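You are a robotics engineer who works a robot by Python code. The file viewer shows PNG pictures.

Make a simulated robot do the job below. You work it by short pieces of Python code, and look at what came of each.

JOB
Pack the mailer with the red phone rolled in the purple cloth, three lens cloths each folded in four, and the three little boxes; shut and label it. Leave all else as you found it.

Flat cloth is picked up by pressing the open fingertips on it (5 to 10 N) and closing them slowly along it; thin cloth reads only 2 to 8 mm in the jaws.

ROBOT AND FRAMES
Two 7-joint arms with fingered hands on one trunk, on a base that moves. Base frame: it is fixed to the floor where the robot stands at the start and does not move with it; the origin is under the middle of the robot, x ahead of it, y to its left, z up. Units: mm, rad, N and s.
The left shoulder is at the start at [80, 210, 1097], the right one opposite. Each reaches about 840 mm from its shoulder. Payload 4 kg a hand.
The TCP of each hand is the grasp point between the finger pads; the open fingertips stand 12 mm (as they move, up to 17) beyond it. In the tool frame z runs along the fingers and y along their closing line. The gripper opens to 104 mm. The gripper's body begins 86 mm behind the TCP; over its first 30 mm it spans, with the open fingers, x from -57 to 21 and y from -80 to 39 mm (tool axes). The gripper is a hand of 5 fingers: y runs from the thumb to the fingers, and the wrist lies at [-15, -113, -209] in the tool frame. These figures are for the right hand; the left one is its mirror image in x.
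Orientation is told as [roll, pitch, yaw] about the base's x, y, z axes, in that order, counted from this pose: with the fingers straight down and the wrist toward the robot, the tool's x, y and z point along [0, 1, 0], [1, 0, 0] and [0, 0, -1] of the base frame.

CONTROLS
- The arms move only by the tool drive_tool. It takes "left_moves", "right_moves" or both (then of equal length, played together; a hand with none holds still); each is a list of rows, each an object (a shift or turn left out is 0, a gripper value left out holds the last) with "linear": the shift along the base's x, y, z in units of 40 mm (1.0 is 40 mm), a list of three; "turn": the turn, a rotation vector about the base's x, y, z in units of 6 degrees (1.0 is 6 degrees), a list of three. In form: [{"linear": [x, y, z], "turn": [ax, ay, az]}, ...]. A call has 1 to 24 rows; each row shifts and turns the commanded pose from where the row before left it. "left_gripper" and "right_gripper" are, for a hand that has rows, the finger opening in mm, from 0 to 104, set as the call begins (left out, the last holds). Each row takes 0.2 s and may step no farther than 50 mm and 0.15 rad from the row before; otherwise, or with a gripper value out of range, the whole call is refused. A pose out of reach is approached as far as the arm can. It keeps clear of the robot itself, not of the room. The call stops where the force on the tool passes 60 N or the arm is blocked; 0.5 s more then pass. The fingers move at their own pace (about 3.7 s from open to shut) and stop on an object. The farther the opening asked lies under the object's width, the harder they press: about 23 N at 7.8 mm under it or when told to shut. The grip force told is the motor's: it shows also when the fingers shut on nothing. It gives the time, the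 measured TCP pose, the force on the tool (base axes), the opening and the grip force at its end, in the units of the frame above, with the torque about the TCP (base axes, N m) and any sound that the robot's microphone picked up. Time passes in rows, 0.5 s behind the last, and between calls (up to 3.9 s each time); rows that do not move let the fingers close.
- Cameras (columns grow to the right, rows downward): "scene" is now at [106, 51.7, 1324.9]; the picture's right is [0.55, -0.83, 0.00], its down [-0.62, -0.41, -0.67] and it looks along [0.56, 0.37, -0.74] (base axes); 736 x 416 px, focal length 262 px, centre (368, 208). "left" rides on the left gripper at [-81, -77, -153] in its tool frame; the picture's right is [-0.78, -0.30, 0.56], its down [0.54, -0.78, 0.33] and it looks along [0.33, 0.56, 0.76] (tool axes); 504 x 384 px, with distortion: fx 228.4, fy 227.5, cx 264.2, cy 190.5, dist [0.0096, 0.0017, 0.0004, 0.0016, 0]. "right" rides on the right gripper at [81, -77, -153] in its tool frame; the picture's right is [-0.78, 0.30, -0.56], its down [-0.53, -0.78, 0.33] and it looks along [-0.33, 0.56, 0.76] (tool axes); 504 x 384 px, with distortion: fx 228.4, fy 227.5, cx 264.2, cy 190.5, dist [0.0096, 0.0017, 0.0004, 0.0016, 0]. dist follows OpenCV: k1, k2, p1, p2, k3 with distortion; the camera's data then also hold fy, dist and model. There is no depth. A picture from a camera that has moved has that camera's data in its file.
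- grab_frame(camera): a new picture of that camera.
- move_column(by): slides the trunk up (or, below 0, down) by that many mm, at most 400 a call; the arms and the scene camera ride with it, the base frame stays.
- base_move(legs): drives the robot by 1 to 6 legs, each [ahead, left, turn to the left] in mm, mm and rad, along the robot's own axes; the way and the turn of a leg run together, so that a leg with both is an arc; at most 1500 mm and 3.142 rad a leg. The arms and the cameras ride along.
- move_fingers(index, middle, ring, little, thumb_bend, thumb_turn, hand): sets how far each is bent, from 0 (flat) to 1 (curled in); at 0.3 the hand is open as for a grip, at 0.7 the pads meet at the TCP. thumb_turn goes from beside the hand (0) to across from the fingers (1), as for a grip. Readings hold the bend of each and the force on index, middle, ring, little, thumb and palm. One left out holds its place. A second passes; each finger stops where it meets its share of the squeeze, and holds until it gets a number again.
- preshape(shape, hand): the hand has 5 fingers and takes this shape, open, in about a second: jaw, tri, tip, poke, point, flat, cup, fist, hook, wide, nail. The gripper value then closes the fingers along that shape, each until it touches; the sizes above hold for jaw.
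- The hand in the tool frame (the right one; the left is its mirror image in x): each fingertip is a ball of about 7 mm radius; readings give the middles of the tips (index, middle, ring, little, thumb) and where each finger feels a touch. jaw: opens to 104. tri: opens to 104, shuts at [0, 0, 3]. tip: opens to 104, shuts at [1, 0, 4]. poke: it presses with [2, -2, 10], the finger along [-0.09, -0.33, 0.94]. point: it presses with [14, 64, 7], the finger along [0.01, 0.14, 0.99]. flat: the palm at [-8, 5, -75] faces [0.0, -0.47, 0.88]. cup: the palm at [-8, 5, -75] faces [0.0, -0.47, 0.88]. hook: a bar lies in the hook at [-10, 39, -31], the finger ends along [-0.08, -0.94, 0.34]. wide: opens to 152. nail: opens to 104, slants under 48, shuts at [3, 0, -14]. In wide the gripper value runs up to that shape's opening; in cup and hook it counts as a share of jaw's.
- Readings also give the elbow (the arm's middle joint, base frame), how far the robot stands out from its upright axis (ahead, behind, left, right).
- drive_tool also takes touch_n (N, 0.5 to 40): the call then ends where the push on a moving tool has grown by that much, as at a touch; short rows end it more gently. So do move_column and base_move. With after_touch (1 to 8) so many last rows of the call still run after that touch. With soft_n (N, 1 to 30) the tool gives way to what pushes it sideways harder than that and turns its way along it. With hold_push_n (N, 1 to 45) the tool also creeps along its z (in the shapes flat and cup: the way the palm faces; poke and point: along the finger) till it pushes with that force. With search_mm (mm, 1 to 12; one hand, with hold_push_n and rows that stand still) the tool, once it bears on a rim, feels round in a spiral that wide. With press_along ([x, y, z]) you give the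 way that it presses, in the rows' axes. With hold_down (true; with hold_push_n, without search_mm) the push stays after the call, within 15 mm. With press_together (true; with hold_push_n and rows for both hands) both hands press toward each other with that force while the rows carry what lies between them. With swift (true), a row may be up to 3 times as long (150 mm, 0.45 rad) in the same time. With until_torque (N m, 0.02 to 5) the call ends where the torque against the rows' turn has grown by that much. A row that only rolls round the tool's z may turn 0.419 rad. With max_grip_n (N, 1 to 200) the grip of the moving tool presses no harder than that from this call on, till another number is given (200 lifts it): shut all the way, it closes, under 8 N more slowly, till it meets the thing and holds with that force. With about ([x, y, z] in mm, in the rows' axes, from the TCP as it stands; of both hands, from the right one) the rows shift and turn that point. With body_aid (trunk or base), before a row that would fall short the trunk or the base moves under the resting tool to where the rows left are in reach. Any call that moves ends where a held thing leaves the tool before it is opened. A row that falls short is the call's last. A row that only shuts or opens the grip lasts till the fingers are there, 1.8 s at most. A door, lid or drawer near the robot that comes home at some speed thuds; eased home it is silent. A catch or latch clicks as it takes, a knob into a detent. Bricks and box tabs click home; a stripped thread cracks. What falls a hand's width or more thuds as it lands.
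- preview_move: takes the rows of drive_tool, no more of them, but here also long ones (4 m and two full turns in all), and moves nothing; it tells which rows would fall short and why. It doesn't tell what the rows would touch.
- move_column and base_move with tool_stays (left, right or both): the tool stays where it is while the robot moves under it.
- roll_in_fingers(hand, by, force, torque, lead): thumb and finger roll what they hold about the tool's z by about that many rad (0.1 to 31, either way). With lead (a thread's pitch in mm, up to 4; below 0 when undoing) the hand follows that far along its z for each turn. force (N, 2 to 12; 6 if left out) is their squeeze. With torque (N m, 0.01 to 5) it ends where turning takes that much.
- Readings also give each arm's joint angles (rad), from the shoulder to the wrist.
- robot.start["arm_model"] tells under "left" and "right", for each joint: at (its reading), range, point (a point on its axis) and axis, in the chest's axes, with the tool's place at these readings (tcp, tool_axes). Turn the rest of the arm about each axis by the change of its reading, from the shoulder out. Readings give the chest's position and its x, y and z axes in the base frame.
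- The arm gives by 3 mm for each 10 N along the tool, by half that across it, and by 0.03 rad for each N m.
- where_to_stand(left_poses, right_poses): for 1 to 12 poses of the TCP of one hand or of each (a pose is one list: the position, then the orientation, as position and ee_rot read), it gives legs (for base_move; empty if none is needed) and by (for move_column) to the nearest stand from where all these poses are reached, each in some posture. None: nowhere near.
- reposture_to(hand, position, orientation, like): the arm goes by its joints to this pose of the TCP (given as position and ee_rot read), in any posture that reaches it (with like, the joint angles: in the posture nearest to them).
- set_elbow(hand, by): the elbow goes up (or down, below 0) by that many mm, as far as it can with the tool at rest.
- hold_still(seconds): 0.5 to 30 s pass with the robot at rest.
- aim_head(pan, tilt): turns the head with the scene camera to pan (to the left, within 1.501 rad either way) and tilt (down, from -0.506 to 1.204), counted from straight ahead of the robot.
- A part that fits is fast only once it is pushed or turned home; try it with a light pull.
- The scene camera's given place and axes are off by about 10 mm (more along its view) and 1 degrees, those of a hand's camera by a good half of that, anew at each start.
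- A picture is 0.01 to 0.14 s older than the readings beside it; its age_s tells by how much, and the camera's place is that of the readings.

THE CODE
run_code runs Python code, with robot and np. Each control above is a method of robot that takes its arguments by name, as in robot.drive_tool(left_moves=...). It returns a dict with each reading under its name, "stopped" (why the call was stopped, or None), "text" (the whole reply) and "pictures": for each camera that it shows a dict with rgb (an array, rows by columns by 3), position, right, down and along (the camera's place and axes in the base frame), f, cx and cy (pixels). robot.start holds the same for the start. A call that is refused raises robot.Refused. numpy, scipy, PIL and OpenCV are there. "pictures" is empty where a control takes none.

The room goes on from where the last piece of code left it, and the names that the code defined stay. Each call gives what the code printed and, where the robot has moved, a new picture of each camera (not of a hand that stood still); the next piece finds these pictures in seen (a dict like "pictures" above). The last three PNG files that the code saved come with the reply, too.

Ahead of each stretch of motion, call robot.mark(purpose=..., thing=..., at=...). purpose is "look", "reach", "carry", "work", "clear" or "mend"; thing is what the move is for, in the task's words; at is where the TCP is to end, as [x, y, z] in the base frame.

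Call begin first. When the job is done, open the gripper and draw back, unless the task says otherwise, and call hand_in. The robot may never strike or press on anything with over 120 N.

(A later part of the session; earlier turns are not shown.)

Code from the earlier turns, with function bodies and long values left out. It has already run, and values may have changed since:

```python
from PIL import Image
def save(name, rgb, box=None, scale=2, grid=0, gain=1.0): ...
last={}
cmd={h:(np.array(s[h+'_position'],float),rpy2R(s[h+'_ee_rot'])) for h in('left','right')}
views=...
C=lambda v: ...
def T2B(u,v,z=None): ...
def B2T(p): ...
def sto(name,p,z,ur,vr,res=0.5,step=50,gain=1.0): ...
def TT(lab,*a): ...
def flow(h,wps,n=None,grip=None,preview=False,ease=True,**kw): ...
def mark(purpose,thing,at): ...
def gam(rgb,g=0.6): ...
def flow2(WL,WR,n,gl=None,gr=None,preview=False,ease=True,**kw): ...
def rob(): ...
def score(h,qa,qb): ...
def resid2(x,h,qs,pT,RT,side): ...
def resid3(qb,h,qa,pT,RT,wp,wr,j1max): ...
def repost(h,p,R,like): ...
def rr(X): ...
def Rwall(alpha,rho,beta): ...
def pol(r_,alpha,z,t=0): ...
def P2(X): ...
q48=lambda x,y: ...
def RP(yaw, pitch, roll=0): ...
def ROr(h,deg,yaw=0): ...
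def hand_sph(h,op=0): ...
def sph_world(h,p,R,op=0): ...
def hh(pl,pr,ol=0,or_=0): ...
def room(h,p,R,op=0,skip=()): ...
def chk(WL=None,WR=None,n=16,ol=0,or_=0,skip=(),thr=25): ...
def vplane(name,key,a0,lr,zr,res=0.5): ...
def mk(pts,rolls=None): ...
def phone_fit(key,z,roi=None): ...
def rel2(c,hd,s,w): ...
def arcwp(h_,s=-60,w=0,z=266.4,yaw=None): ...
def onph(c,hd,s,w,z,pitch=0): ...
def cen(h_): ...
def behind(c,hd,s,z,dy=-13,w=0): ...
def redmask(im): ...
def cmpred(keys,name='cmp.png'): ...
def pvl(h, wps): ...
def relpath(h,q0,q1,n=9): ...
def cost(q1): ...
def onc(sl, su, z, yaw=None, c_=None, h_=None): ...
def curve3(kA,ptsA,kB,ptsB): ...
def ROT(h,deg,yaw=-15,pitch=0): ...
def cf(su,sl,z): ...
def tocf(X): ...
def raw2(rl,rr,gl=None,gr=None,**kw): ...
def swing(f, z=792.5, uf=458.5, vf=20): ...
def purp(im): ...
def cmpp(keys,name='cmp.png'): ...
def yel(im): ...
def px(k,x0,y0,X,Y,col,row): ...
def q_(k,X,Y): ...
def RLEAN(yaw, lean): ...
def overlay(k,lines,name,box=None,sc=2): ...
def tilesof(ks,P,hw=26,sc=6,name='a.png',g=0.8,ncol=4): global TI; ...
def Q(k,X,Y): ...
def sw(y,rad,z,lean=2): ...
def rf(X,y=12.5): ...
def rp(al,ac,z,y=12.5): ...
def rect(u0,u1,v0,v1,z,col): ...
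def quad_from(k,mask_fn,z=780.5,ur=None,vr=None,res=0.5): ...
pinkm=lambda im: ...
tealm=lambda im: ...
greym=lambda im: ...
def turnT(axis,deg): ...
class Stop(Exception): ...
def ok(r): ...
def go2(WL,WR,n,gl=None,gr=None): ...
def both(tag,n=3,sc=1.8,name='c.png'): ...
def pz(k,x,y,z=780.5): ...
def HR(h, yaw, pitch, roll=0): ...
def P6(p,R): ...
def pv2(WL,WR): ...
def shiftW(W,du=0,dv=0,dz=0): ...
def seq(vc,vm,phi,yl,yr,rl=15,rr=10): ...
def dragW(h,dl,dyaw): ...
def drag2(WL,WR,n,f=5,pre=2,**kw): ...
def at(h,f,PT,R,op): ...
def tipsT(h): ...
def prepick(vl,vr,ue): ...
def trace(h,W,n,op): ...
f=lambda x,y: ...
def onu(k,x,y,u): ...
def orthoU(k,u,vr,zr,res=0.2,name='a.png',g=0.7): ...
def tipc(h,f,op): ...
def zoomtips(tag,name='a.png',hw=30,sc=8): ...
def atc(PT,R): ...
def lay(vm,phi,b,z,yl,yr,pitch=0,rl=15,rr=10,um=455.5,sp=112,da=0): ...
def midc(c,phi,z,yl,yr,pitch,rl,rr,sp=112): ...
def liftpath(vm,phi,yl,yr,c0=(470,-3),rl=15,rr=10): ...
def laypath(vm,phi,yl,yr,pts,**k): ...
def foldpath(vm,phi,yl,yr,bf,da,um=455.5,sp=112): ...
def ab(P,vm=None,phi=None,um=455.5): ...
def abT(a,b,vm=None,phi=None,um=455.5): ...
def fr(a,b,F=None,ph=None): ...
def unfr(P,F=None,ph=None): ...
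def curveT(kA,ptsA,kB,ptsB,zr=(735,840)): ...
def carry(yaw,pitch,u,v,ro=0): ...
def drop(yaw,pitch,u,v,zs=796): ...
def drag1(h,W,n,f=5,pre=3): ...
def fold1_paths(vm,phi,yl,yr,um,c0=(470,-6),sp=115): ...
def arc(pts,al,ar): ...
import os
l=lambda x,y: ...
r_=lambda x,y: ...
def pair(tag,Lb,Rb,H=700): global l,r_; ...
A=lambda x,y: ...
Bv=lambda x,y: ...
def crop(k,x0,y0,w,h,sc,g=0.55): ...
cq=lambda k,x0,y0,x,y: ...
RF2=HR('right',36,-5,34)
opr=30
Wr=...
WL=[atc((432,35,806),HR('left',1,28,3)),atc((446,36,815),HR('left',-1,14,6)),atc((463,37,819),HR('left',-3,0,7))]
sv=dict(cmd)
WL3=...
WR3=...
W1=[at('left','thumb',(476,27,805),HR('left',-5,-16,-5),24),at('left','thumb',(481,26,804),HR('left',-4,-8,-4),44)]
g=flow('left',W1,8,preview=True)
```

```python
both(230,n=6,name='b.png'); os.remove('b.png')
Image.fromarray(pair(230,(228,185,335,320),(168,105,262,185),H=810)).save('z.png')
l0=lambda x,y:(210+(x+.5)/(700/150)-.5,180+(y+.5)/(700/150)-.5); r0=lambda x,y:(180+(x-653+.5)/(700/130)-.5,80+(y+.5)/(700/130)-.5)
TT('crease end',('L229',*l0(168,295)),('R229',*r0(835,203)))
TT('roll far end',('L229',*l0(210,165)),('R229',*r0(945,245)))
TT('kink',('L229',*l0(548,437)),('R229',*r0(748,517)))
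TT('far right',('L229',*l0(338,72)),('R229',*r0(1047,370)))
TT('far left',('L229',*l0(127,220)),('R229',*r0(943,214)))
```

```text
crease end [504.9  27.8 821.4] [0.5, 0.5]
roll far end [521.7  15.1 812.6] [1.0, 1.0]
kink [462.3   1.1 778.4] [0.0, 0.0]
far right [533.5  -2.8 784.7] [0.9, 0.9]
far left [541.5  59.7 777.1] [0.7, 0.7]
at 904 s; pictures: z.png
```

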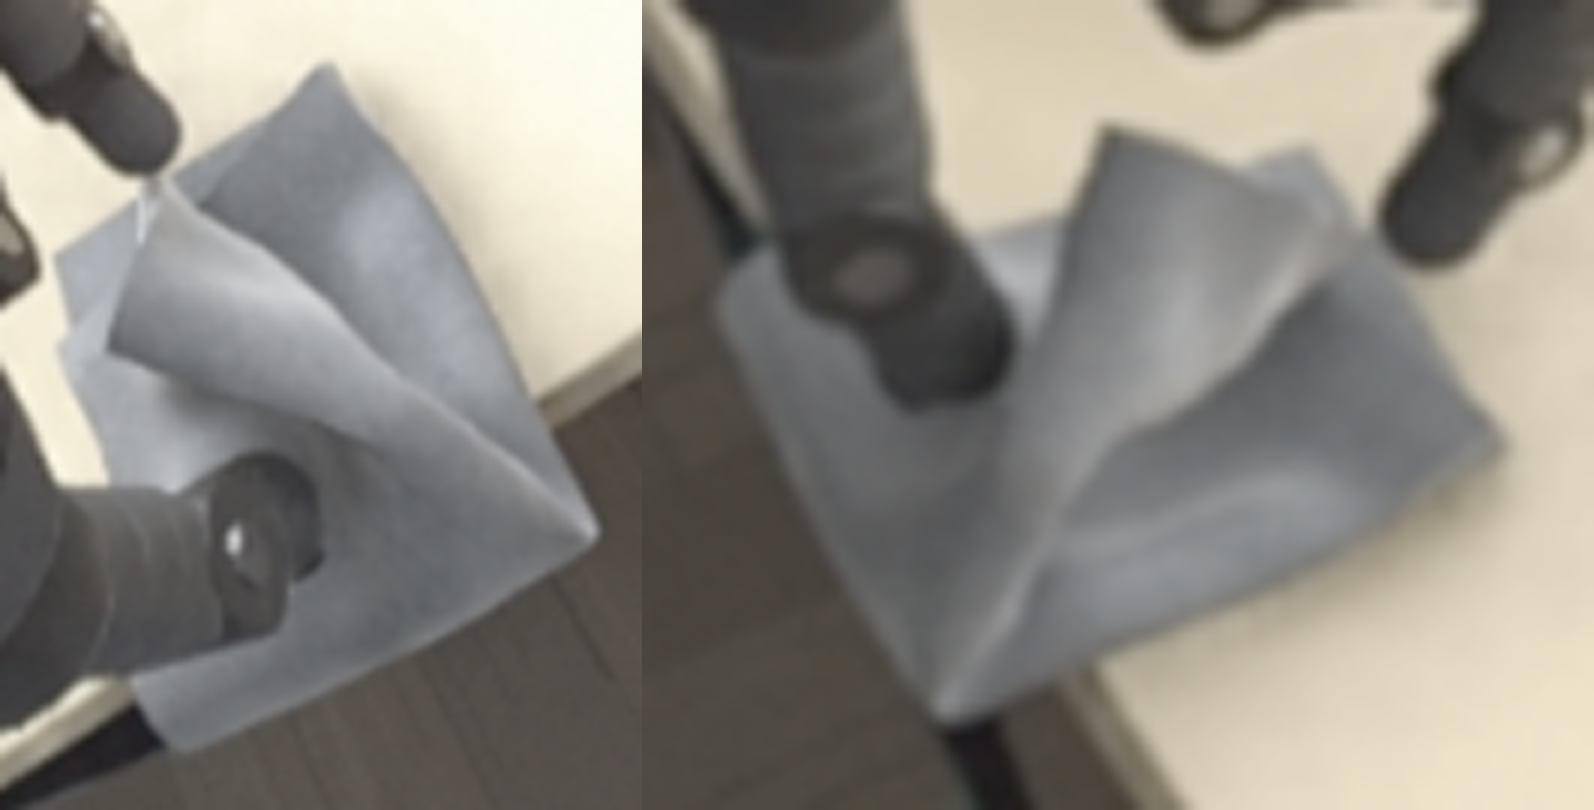

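```python
Ru=HR('left',-70,4,0)
p,R=cmd['left']
W0=[(p+T2B(2,4,20),R),(p+T2B(3,12,38),HR('left',-14,-5,-2))]
W=[at('left','thumb',(497,52,842),HR('left',-45,0,0),20),at('left','thumb',(501,54,825),HR('left',-66,3,0),4),at('left','thumb',(502,52,791.6),Ru,4)]
print(B2T(W[-1][0]+Ru@tipc('left','index',4)))
chk(W0+W,None,16,20,opr); g=flow('left',W0+W,16,preview=True)
if g:
    mark('mend','grey lens cloth',W[-1][0])
    r=ok(flow('left',W0,4,grip=36))
    r=ok(flow('left',W,11,grip=4))
    print(tipsT('left')); both(231); Image.fromarray(pair(231,(200,150,340,300),(165,80,285,200))).save('z.png')
```

```text
[508.   34.1 792.4]
hand-hand min (40, 25, 25) row 1 | tcp dist [130, 138, 144, 145, 146, 147, 149, 149, 149]
   left {'table': ((3, 4), 16)}
   right {'table': ((15, 2), 0)}
16 rows, max step 19 mm 0.087 rad: every row is in reach
t 905.1 stopped: None
left pos [507.7, 93.4, 840.6] rot [0.035, 0.089, -0.126] F [0.4, -0.7, 1.4] T [0.17, -0.03, 0.02] open 36.8 grip 0.1 ff [0.0, 0.1, 0.0, 0.1, 0.1, 0.0] elb [164.0, 280.0, 1050.0]
  > left joints allow a turn about the tool's z of: [4.014, -0.349]
   T: [514.9  37.1 840.6] q [0.169, -0.279, -0.895, 1.714, -0.525, -1.063, 0.546]
t 907.8 stopped: None
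left pos [499.3, 98.9, 794.9] rot [0.004, -0.065, -1.11] F [0.6, -0.5, 2.2] T [0.27, 0.07, -0.02] open 4.6 grip 0.1 ff [0.1, 0.0, 0.0, 0.1, 0.0, 0.1] elb [169.0, 299.0, 1048.0]
  > left joints allow a turn about the tool's z of: [3.491, -0.873]
   T: [507.1  43.5 794.9] q [-0.157, -0.239, -0.229, 1.564, 0.595, -0.916, -1.129]
(array([509.3,  34.5, 791.6]), array([503.6,  52.8, 791. ]))
at 908 s; pictures: scene, left, c.png, z.png
```

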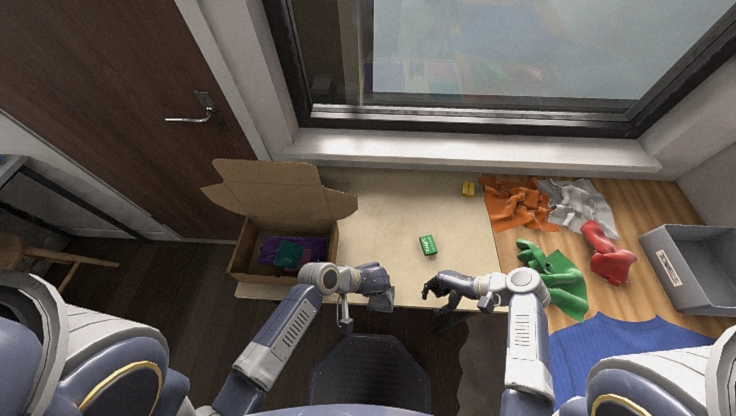

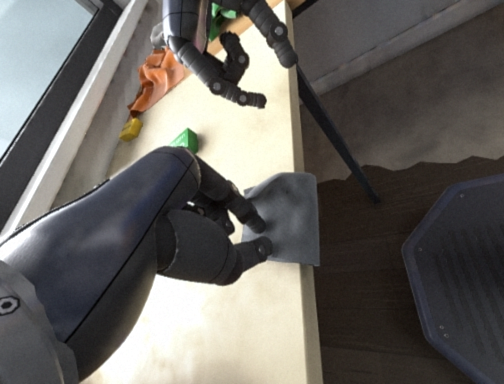

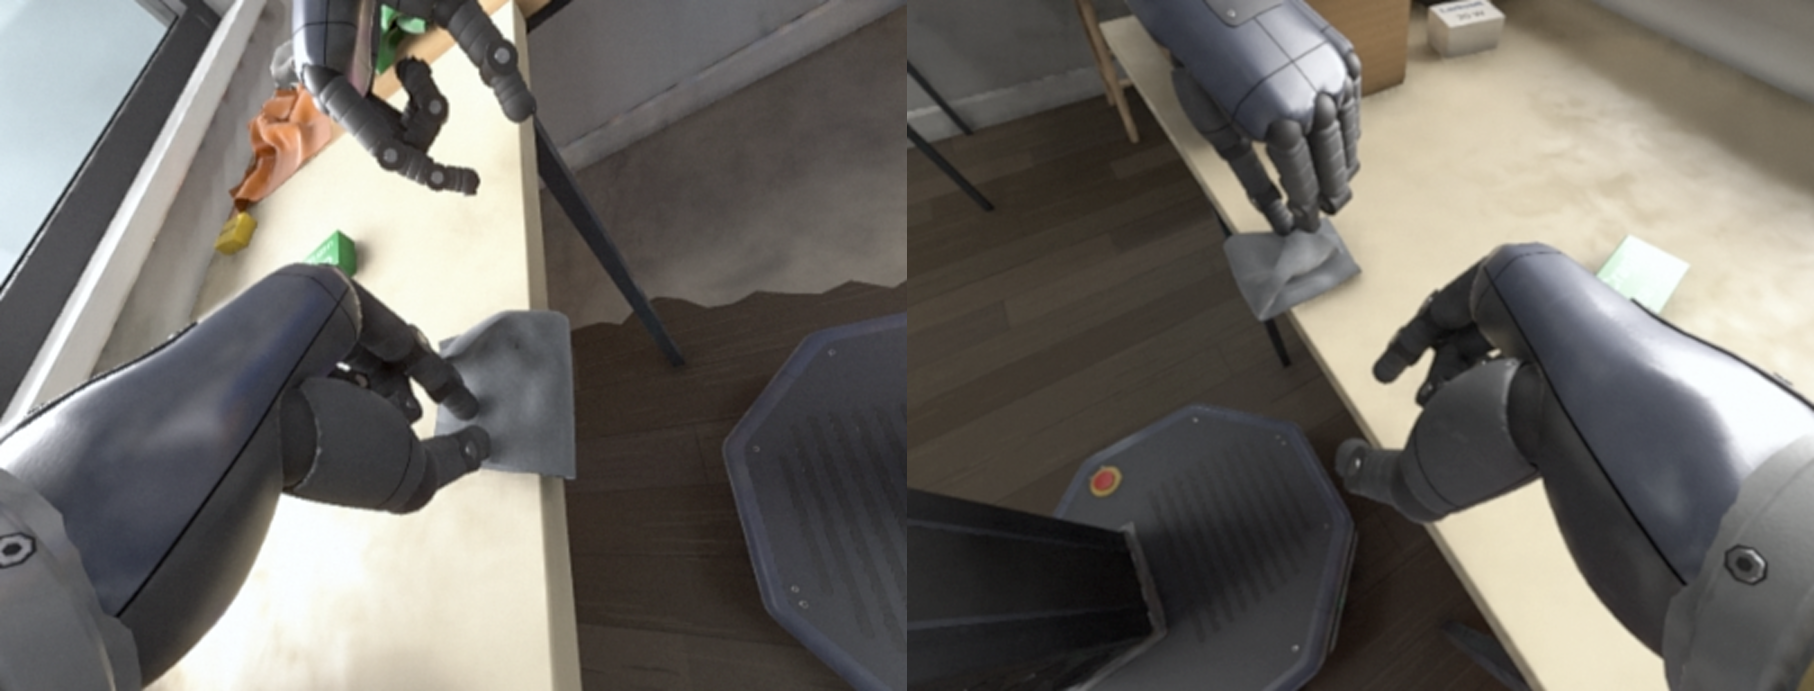

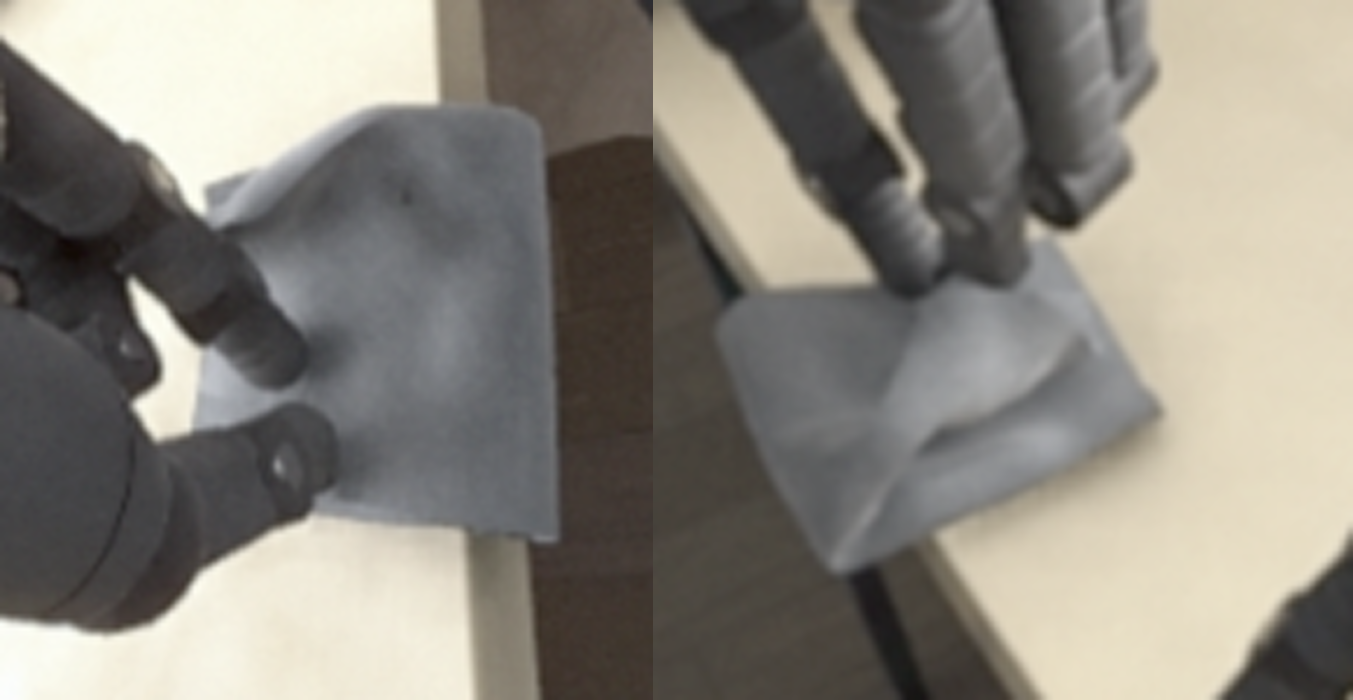

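```python
PT=(502.5,52,791.4)
W=[at('left','thumb',PT,HR('left',-71,6,0),16),at('left','thumb',PT,HR('left',-73,5,0),28),at('left','thumb',PT,HR('left',-75,1.5,0),36)]
for w,o in zip(W,(16,28,36)): print(B2T(w[0]+w[1]@tipc('left','index',o)))
r=ok(flow('left',W,6,grip=36,ease=False))
print(tipsT('left')); both(232); Image.fromarray(pair(232,(200,150,340,300),(165,80,285,200))).save('z.png'); sto('o.png',C('L232'),786,(430,580),(-40,90),res=0.2,step=20)
```

```text
[512.   22.7 794.1]
[514.5  10.9 794.6]
[515.2   2.7 792.2]
t 909.4 stopped: None
left pos [504.3, 83.9, 794.6] rot [-0.002, -0.023, -1.197] F [0.4, 0.5, -0.5] T [-0.16, 0.06, -0.09] open 35.5 grip 0.0 ff [0.1, 0.1, 0.1, 0.0, 0.1, 0.0] elb [194.0, 301.0, 1042.0]
  > left joints allow a turn about the tool's z of: [2.793, -1.396]
   T: [510.5  28.1 794.6] q [-0.19, -0.155, -0.269, 1.52, 0.553, -0.979, -1.087]
(array([517.4,   3.9, 790.5]), array([504.2,  54. , 790.8]))
at 909 s; pictures: scene, left, c.png, z.png, o.png
```

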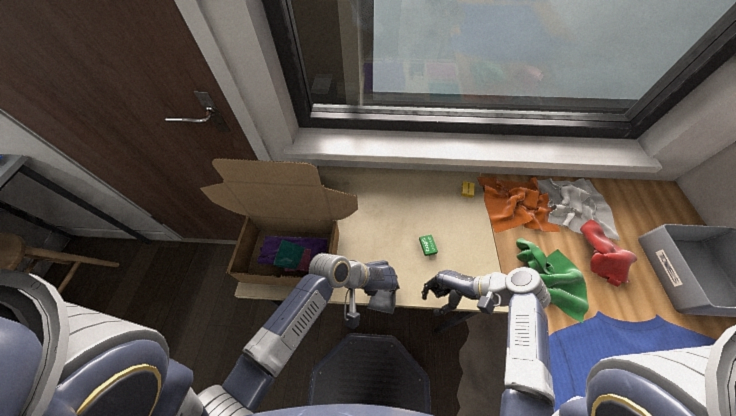

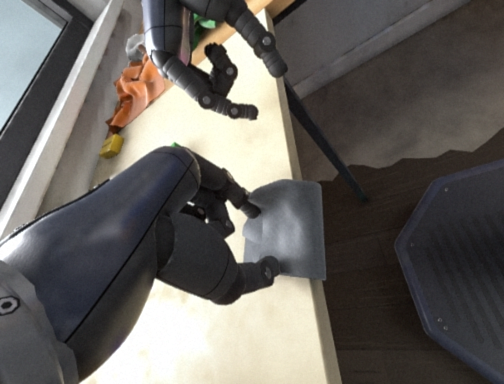

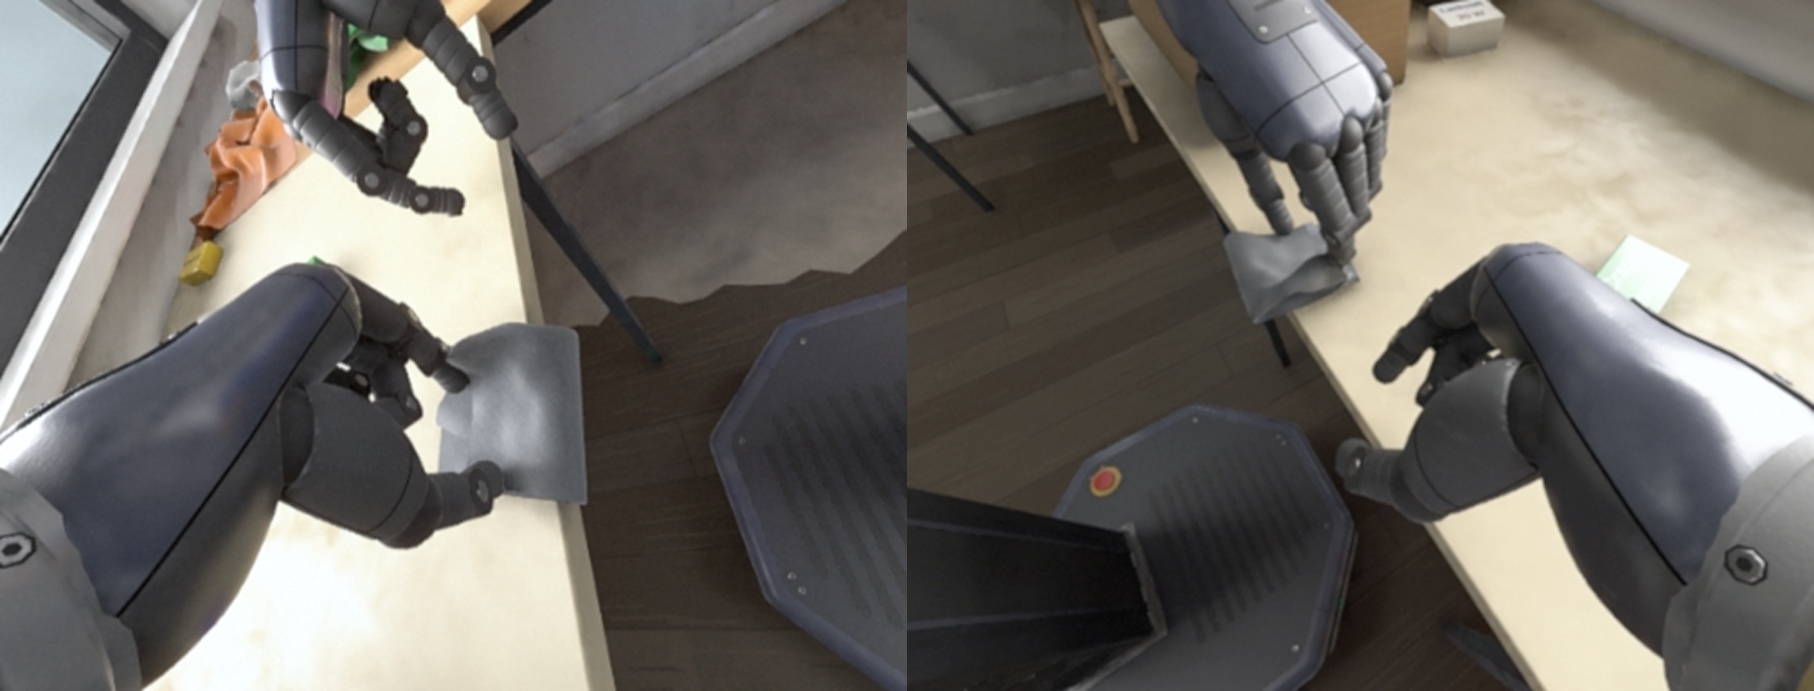

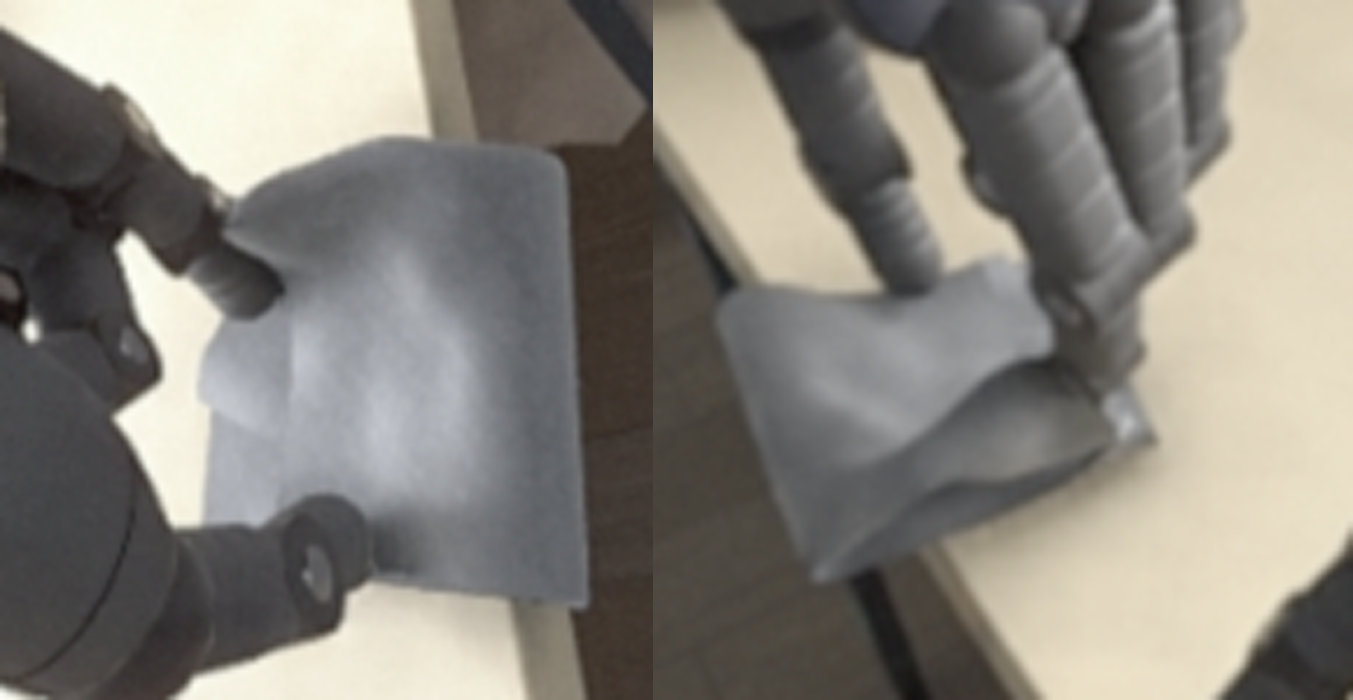

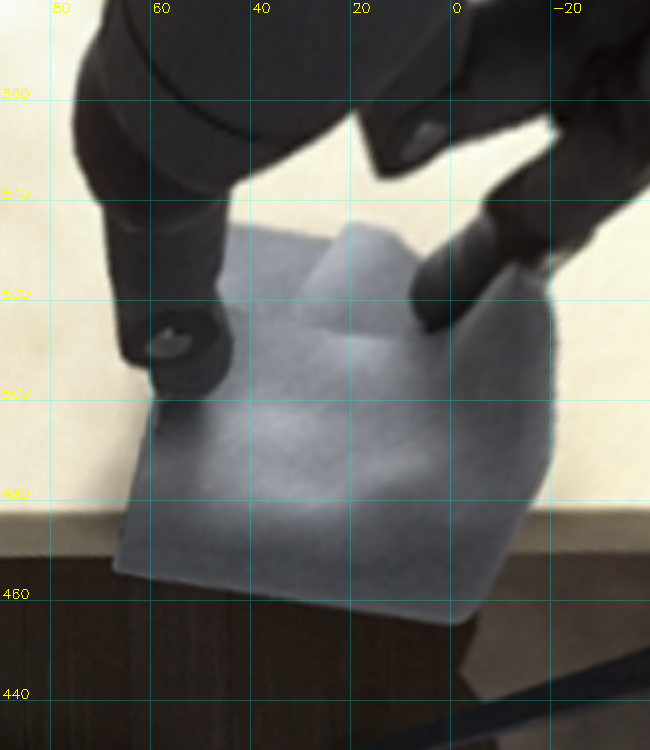

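```python
TT('ridge far tip',('L232',*l(226,232)),('R232',*r_(1040,362)))
TT('ridge mid',('L232',*l(385,140)),('R232',*r_(935,490)))
PT=(502.5,52,791.4)
W=[at('left','thumb',PT,HR('left',-76,24,0),34),at('left','thumb',PT,HR('left',-92,22,0),34),at('left','thumb',PT,HR('left',-95,2,0),37)]
for w,o in zip(W,(34,34,37)): print(B2T(w[0]+w[1]@tipc('left','index',o)))
chk(W,None,12,36,opr); flow('left',W,10,preview=True)
```

```text
ridge far tip [509.3   0.4 807.6] [1.1, 1.1]
ridge mid [480.7 -10.2 800.1] [0.2, 0.2]
[512.9   8.3 810.8]
[500.4   6.5 809.3]
[497.5   0.4 792.7]
hand-hand min (38, 11, 6) row 12 | tcp dist [134, 136, 137, 136, 134, 132, 131]
   left {'front': ((19, 23), 5), 'rightw': ((19, 23), 5), 'table': ((3, 4), 0)}
   right {'table': ((15, 2), 0)}
10 rows, max step 4 mm 0.118 rad: every row is in reach
at 909 s; pictures: scene
```

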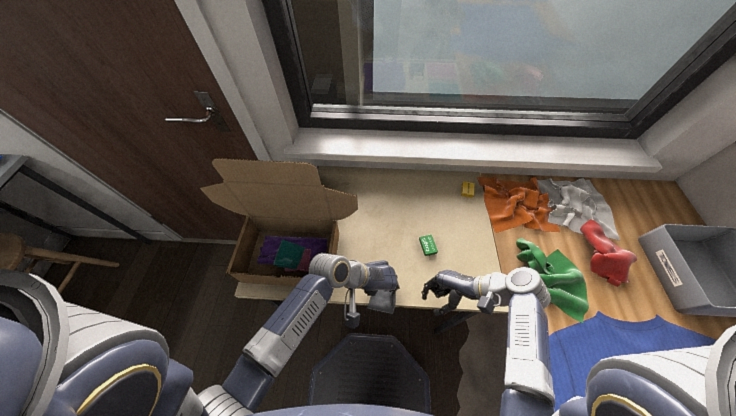

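```python
Ru=HR('left',-76,2,0); op=36
W=[at('left','thumb',(502,55,806),Ru,op),at('left','thumb',(494,58,813),Ru,op),at('left','thumb',(488,56,803),Ru,op),at('left','thumb',(488,50,791.4),Ru,op)]
for w in W: print(B2T(w[0]+w[1]@tipc('left','index',op)))
mark('mend','grey lens cloth',W[-1][0])
r=ok(flow('left',W,7))
print(tipsT('left')); both(233); Image.fromarray(pair(233,(200,150,340,300),(165,80,285,200))).save('z.png'); sto('o.png',C('L233'),786,(430,580),(-40,90),res=0.2,step=20)
```

```text
[513.8   5.5 807.3]
[505.8   8.5 814.3]
[499.8   6.5 804.3]
[499.8   0.5 792.7]
t 911.1 stopped: None
left pos [488.9, 79.9, 795.0] rot [-0.004, -0.031, -1.215] F [-0.1, -0.2, -0.3] T [0.17, -0.12, -0.05] open 35.5 grip 0.0 ff [0.0, 0.0, 0.0, 0.1, 0.1, 0.1] elb [182.0, 303.0, 1045.0]
  > left joints allow a turn about the tool's z of: [3.142, -1.047]
   T: [494.7  25.8 795. ] q [-0.199, -0.197, -0.272, 1.546, 0.557, -0.969, -1.103]
(array([501.2,   1.5, 791.1]), array([488.9,  51.8, 791. ]))
at 912 s; pictures: scene, left, c.png, z.png, o.png
```

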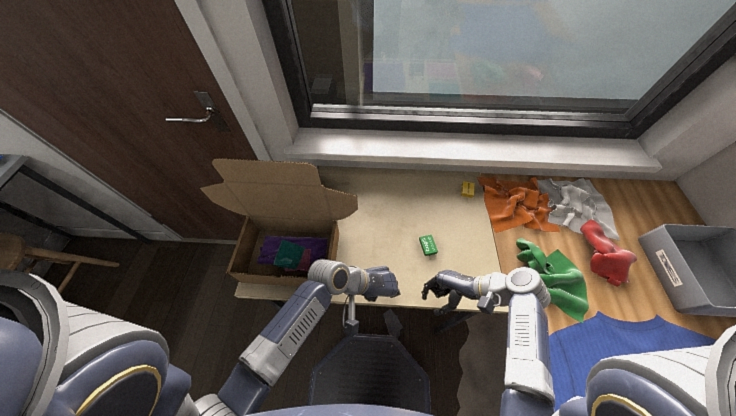

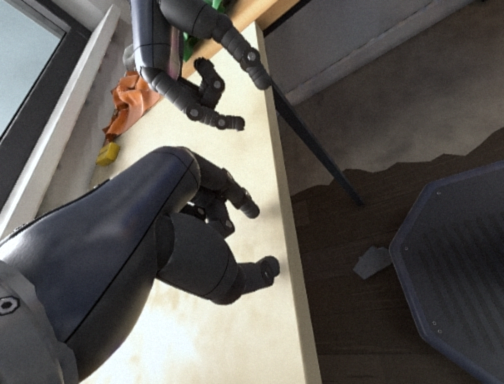

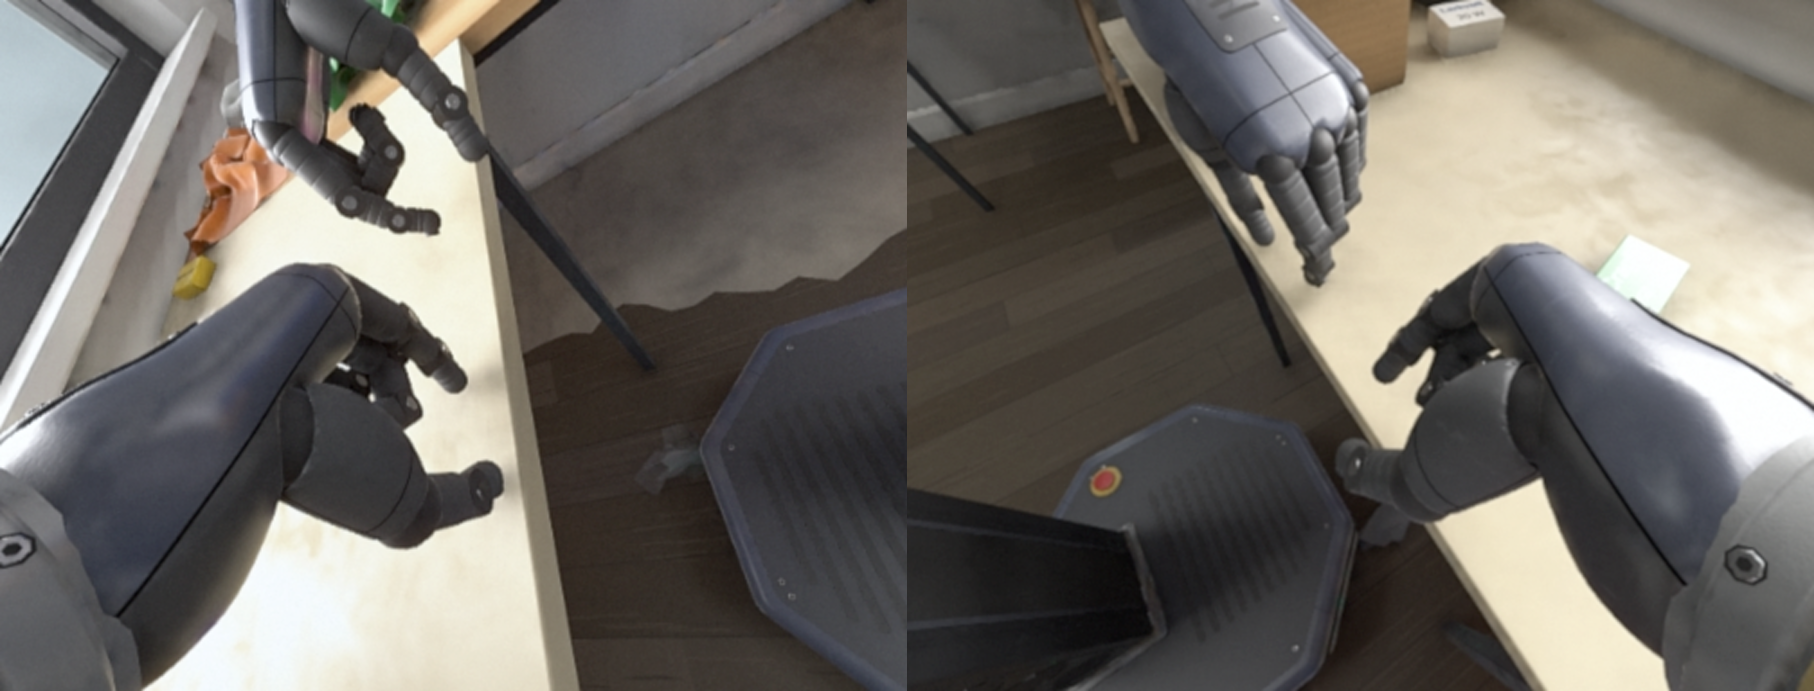

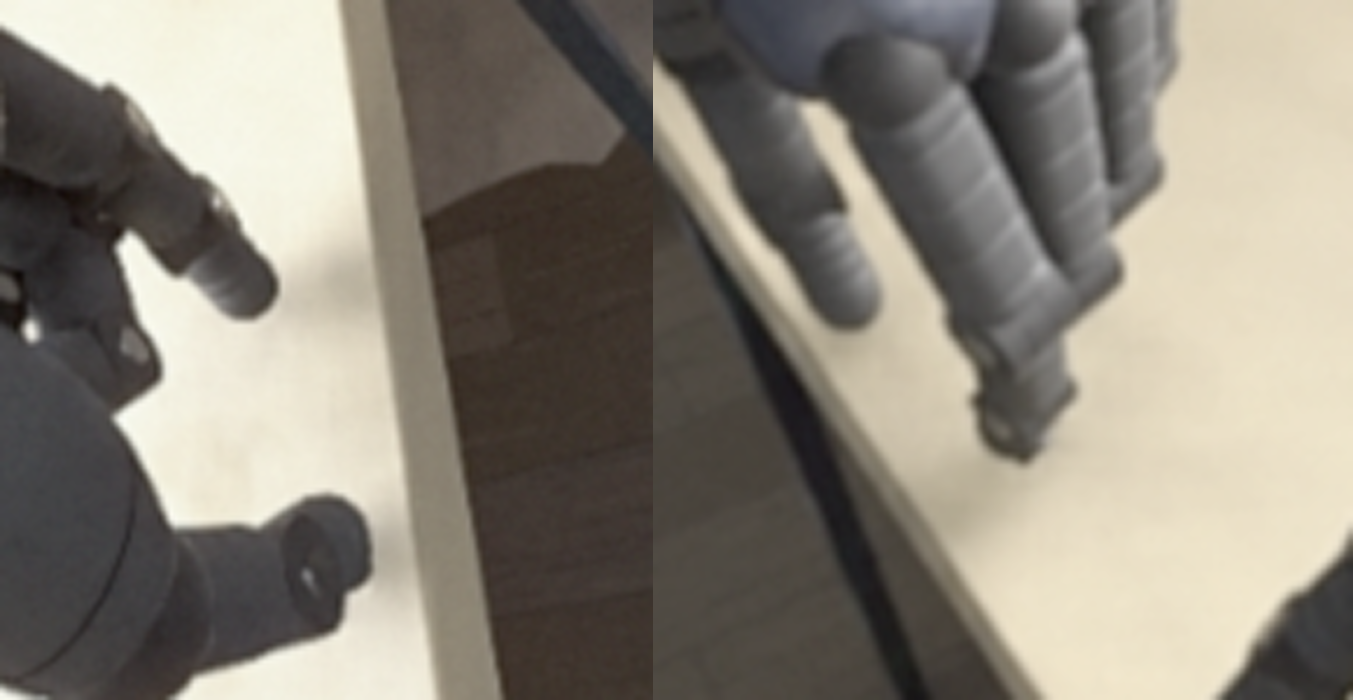

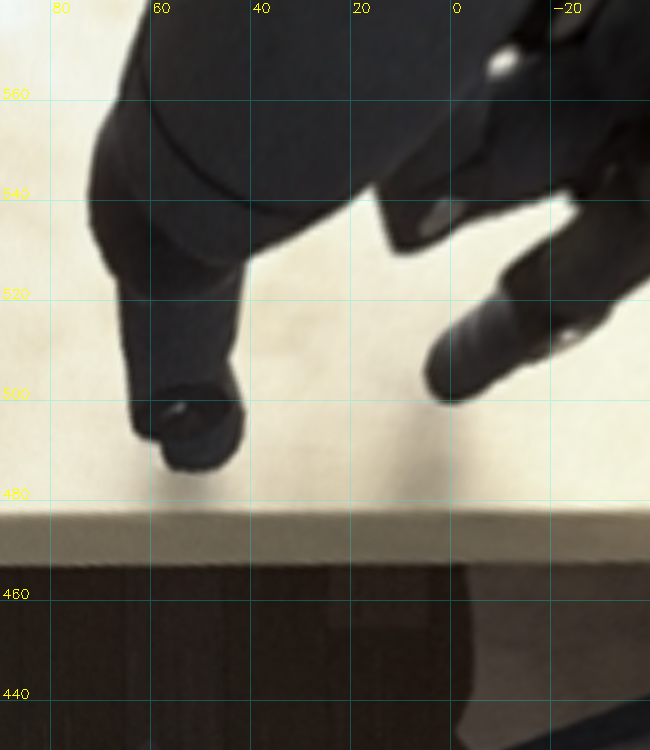

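```python
both(234,n=6)
save('a.png',gam(views['S234'][1]['rgb'],0.55),box=(330,285,450,385),scale=7)
Image.fromarray(np.hstack([crop('L234',330,215,90,80,8,0.5),crop('R234',225,255,90,80,8,0.5)])).save('z.png')
print(last.keys())
```

```text
dict_keys(['stopped', 'clock', 'left_position', 'left_ee_rot', 'left_contact_force', 'left_wrist_torque', 'left_opening', 'left_grip_force', 'left_shape', 'left_bend', 'left_finger forces', 'left_fingertips', 'left_joint angles', 'left_elbow', 'right_position', 'right_ee_rot', 'right_contact_force', 'right_wrist_torque', 'right_opening', 'right_grip_force', 'right_shape', 'right_bend', 'right_finger forces', 'right_fingertips', 'right_joint angles', 'right_elbow', 'trunk travel left (down, up)', 'robot x, y, heading', 'stands out', 'chest position', 'chest axes', 'head pan, tilt', 'arm_model', "right joints allow a turn about the tool's z of", 'right_touch', 'stopped in row 9 (right hand)', 'left_mean force', 'right_mean force', 'stopped in row 20 (right hand)', 'stopped in row 3 (right hand)', "left joints allow a turn about the tool's z of", 'left_touch', 'heard', 'stopped in row 3 (left hand)', 'right hand out of reach, approached as far as the arm can', 'left hand out of reach, approached as far as the arm can', 'stopped in row 5 (right hand)'])
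at 912 s; pictures: c.png, a.png, z.png
```

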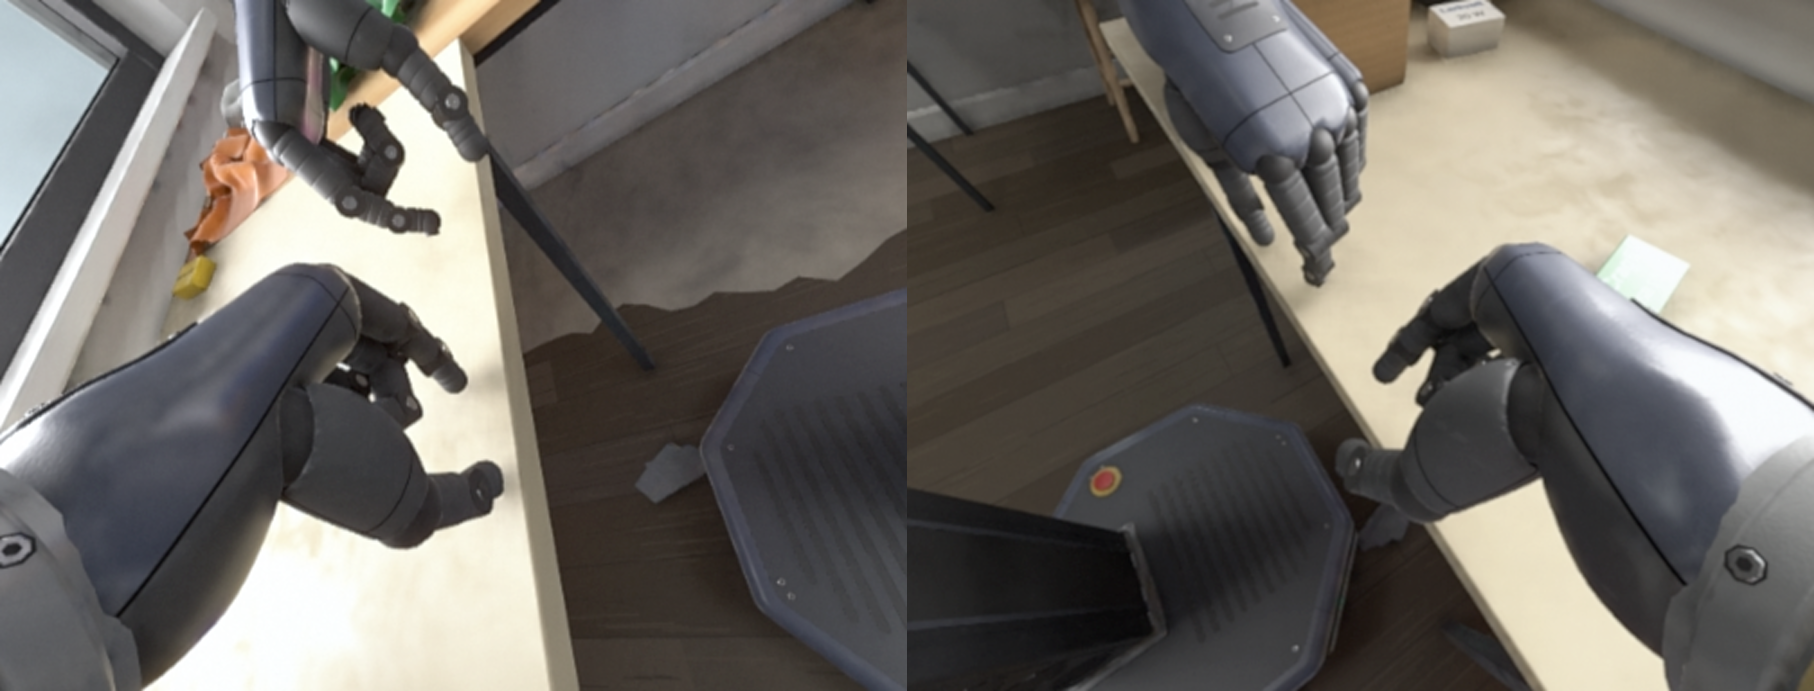

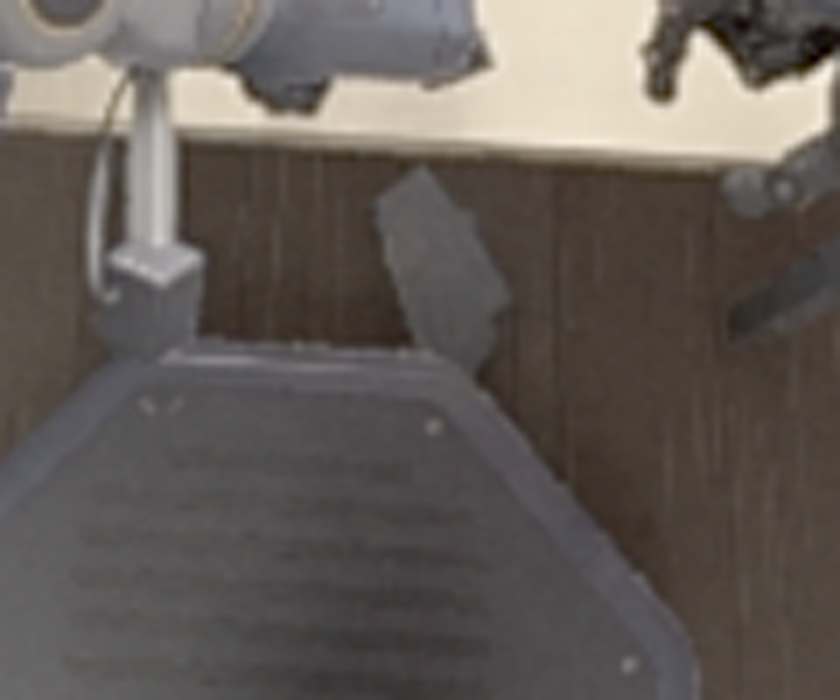

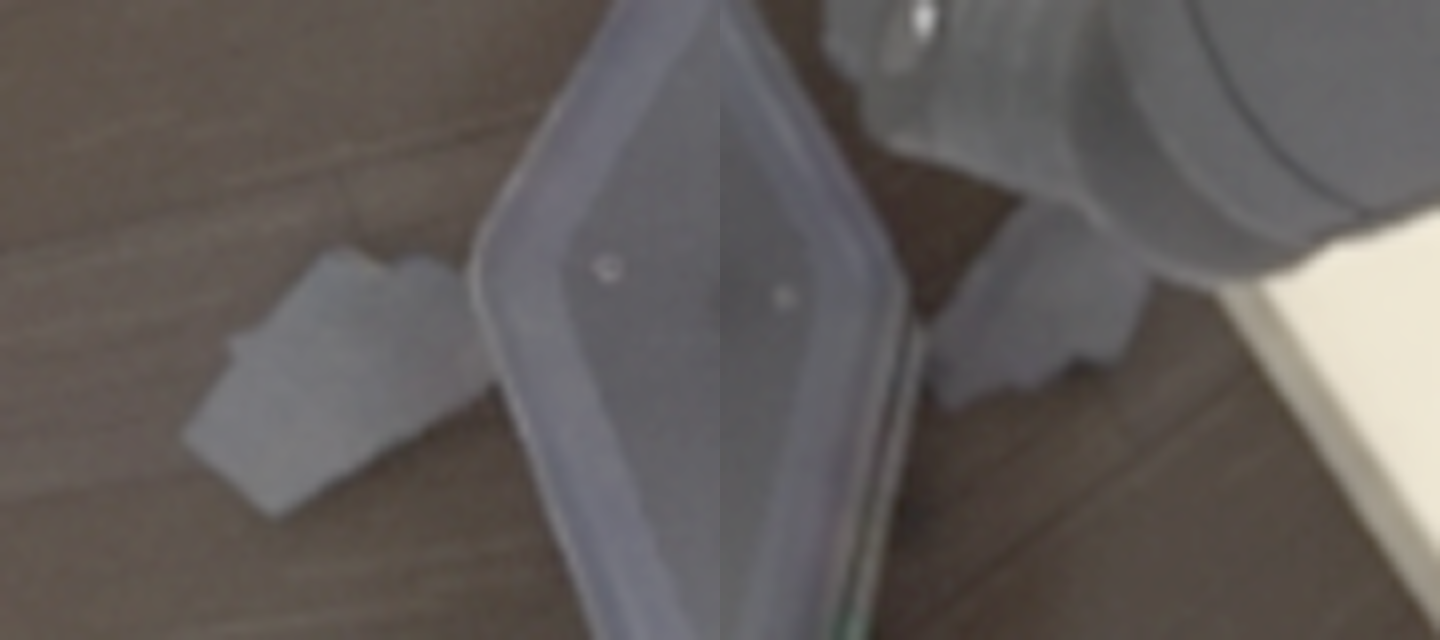

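```python
ims=[]
for k in ('S234','L234','R234'):
    sto('t.png',C(k),2,(400,760),(-200,160),res=0.6,step=40,gain=2.2); ims.append(np.array(Image.open('t.png')))
os.remove('t.png'); Image.fromarray(np.hstack(ims)).save('o3.png')
for k in ('trunk travel left (down, up)','robot x, y, heading','stands out','chest position','head pan, tilt'): print(k,last[k])
print(B2T(np.r_[last['robot x, y, heading'][:2],0]), B2T(last['chest position']), B2T(C('S234')['position']) if 'position' in C('S234') else '')
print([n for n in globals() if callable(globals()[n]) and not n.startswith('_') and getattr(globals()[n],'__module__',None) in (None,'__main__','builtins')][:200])
```

```text
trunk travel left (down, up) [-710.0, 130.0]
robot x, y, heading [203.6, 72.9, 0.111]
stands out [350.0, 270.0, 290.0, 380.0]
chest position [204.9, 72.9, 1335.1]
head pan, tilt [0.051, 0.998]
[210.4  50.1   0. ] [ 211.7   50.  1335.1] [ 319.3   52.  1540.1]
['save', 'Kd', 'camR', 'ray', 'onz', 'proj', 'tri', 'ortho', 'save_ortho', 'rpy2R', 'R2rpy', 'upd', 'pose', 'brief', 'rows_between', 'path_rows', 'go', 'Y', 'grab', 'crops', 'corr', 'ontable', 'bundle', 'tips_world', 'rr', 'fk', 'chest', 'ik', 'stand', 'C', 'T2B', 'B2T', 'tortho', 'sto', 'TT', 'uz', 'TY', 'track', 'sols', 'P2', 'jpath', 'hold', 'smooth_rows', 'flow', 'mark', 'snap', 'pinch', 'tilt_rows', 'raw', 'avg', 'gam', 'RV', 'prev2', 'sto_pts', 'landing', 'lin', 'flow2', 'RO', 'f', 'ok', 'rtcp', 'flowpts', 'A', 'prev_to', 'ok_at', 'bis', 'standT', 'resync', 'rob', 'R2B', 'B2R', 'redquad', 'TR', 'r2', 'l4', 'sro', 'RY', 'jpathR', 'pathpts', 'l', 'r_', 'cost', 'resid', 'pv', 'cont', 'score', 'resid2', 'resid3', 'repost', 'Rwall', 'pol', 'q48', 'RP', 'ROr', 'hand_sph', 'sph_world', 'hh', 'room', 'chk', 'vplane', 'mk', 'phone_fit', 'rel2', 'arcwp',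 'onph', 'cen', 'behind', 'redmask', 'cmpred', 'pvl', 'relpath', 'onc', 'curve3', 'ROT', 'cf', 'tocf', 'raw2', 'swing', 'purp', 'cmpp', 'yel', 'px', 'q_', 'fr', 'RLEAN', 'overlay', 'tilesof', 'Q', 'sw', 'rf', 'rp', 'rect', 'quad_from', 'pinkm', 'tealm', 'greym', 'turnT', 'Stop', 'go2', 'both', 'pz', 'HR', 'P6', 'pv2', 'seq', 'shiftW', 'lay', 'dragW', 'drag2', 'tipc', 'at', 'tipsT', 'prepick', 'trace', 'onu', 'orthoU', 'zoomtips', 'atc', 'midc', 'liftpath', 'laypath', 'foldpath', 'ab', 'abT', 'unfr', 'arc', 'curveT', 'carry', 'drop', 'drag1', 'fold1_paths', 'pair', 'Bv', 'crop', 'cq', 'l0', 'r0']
at 912 s; pictures: o3.png
```

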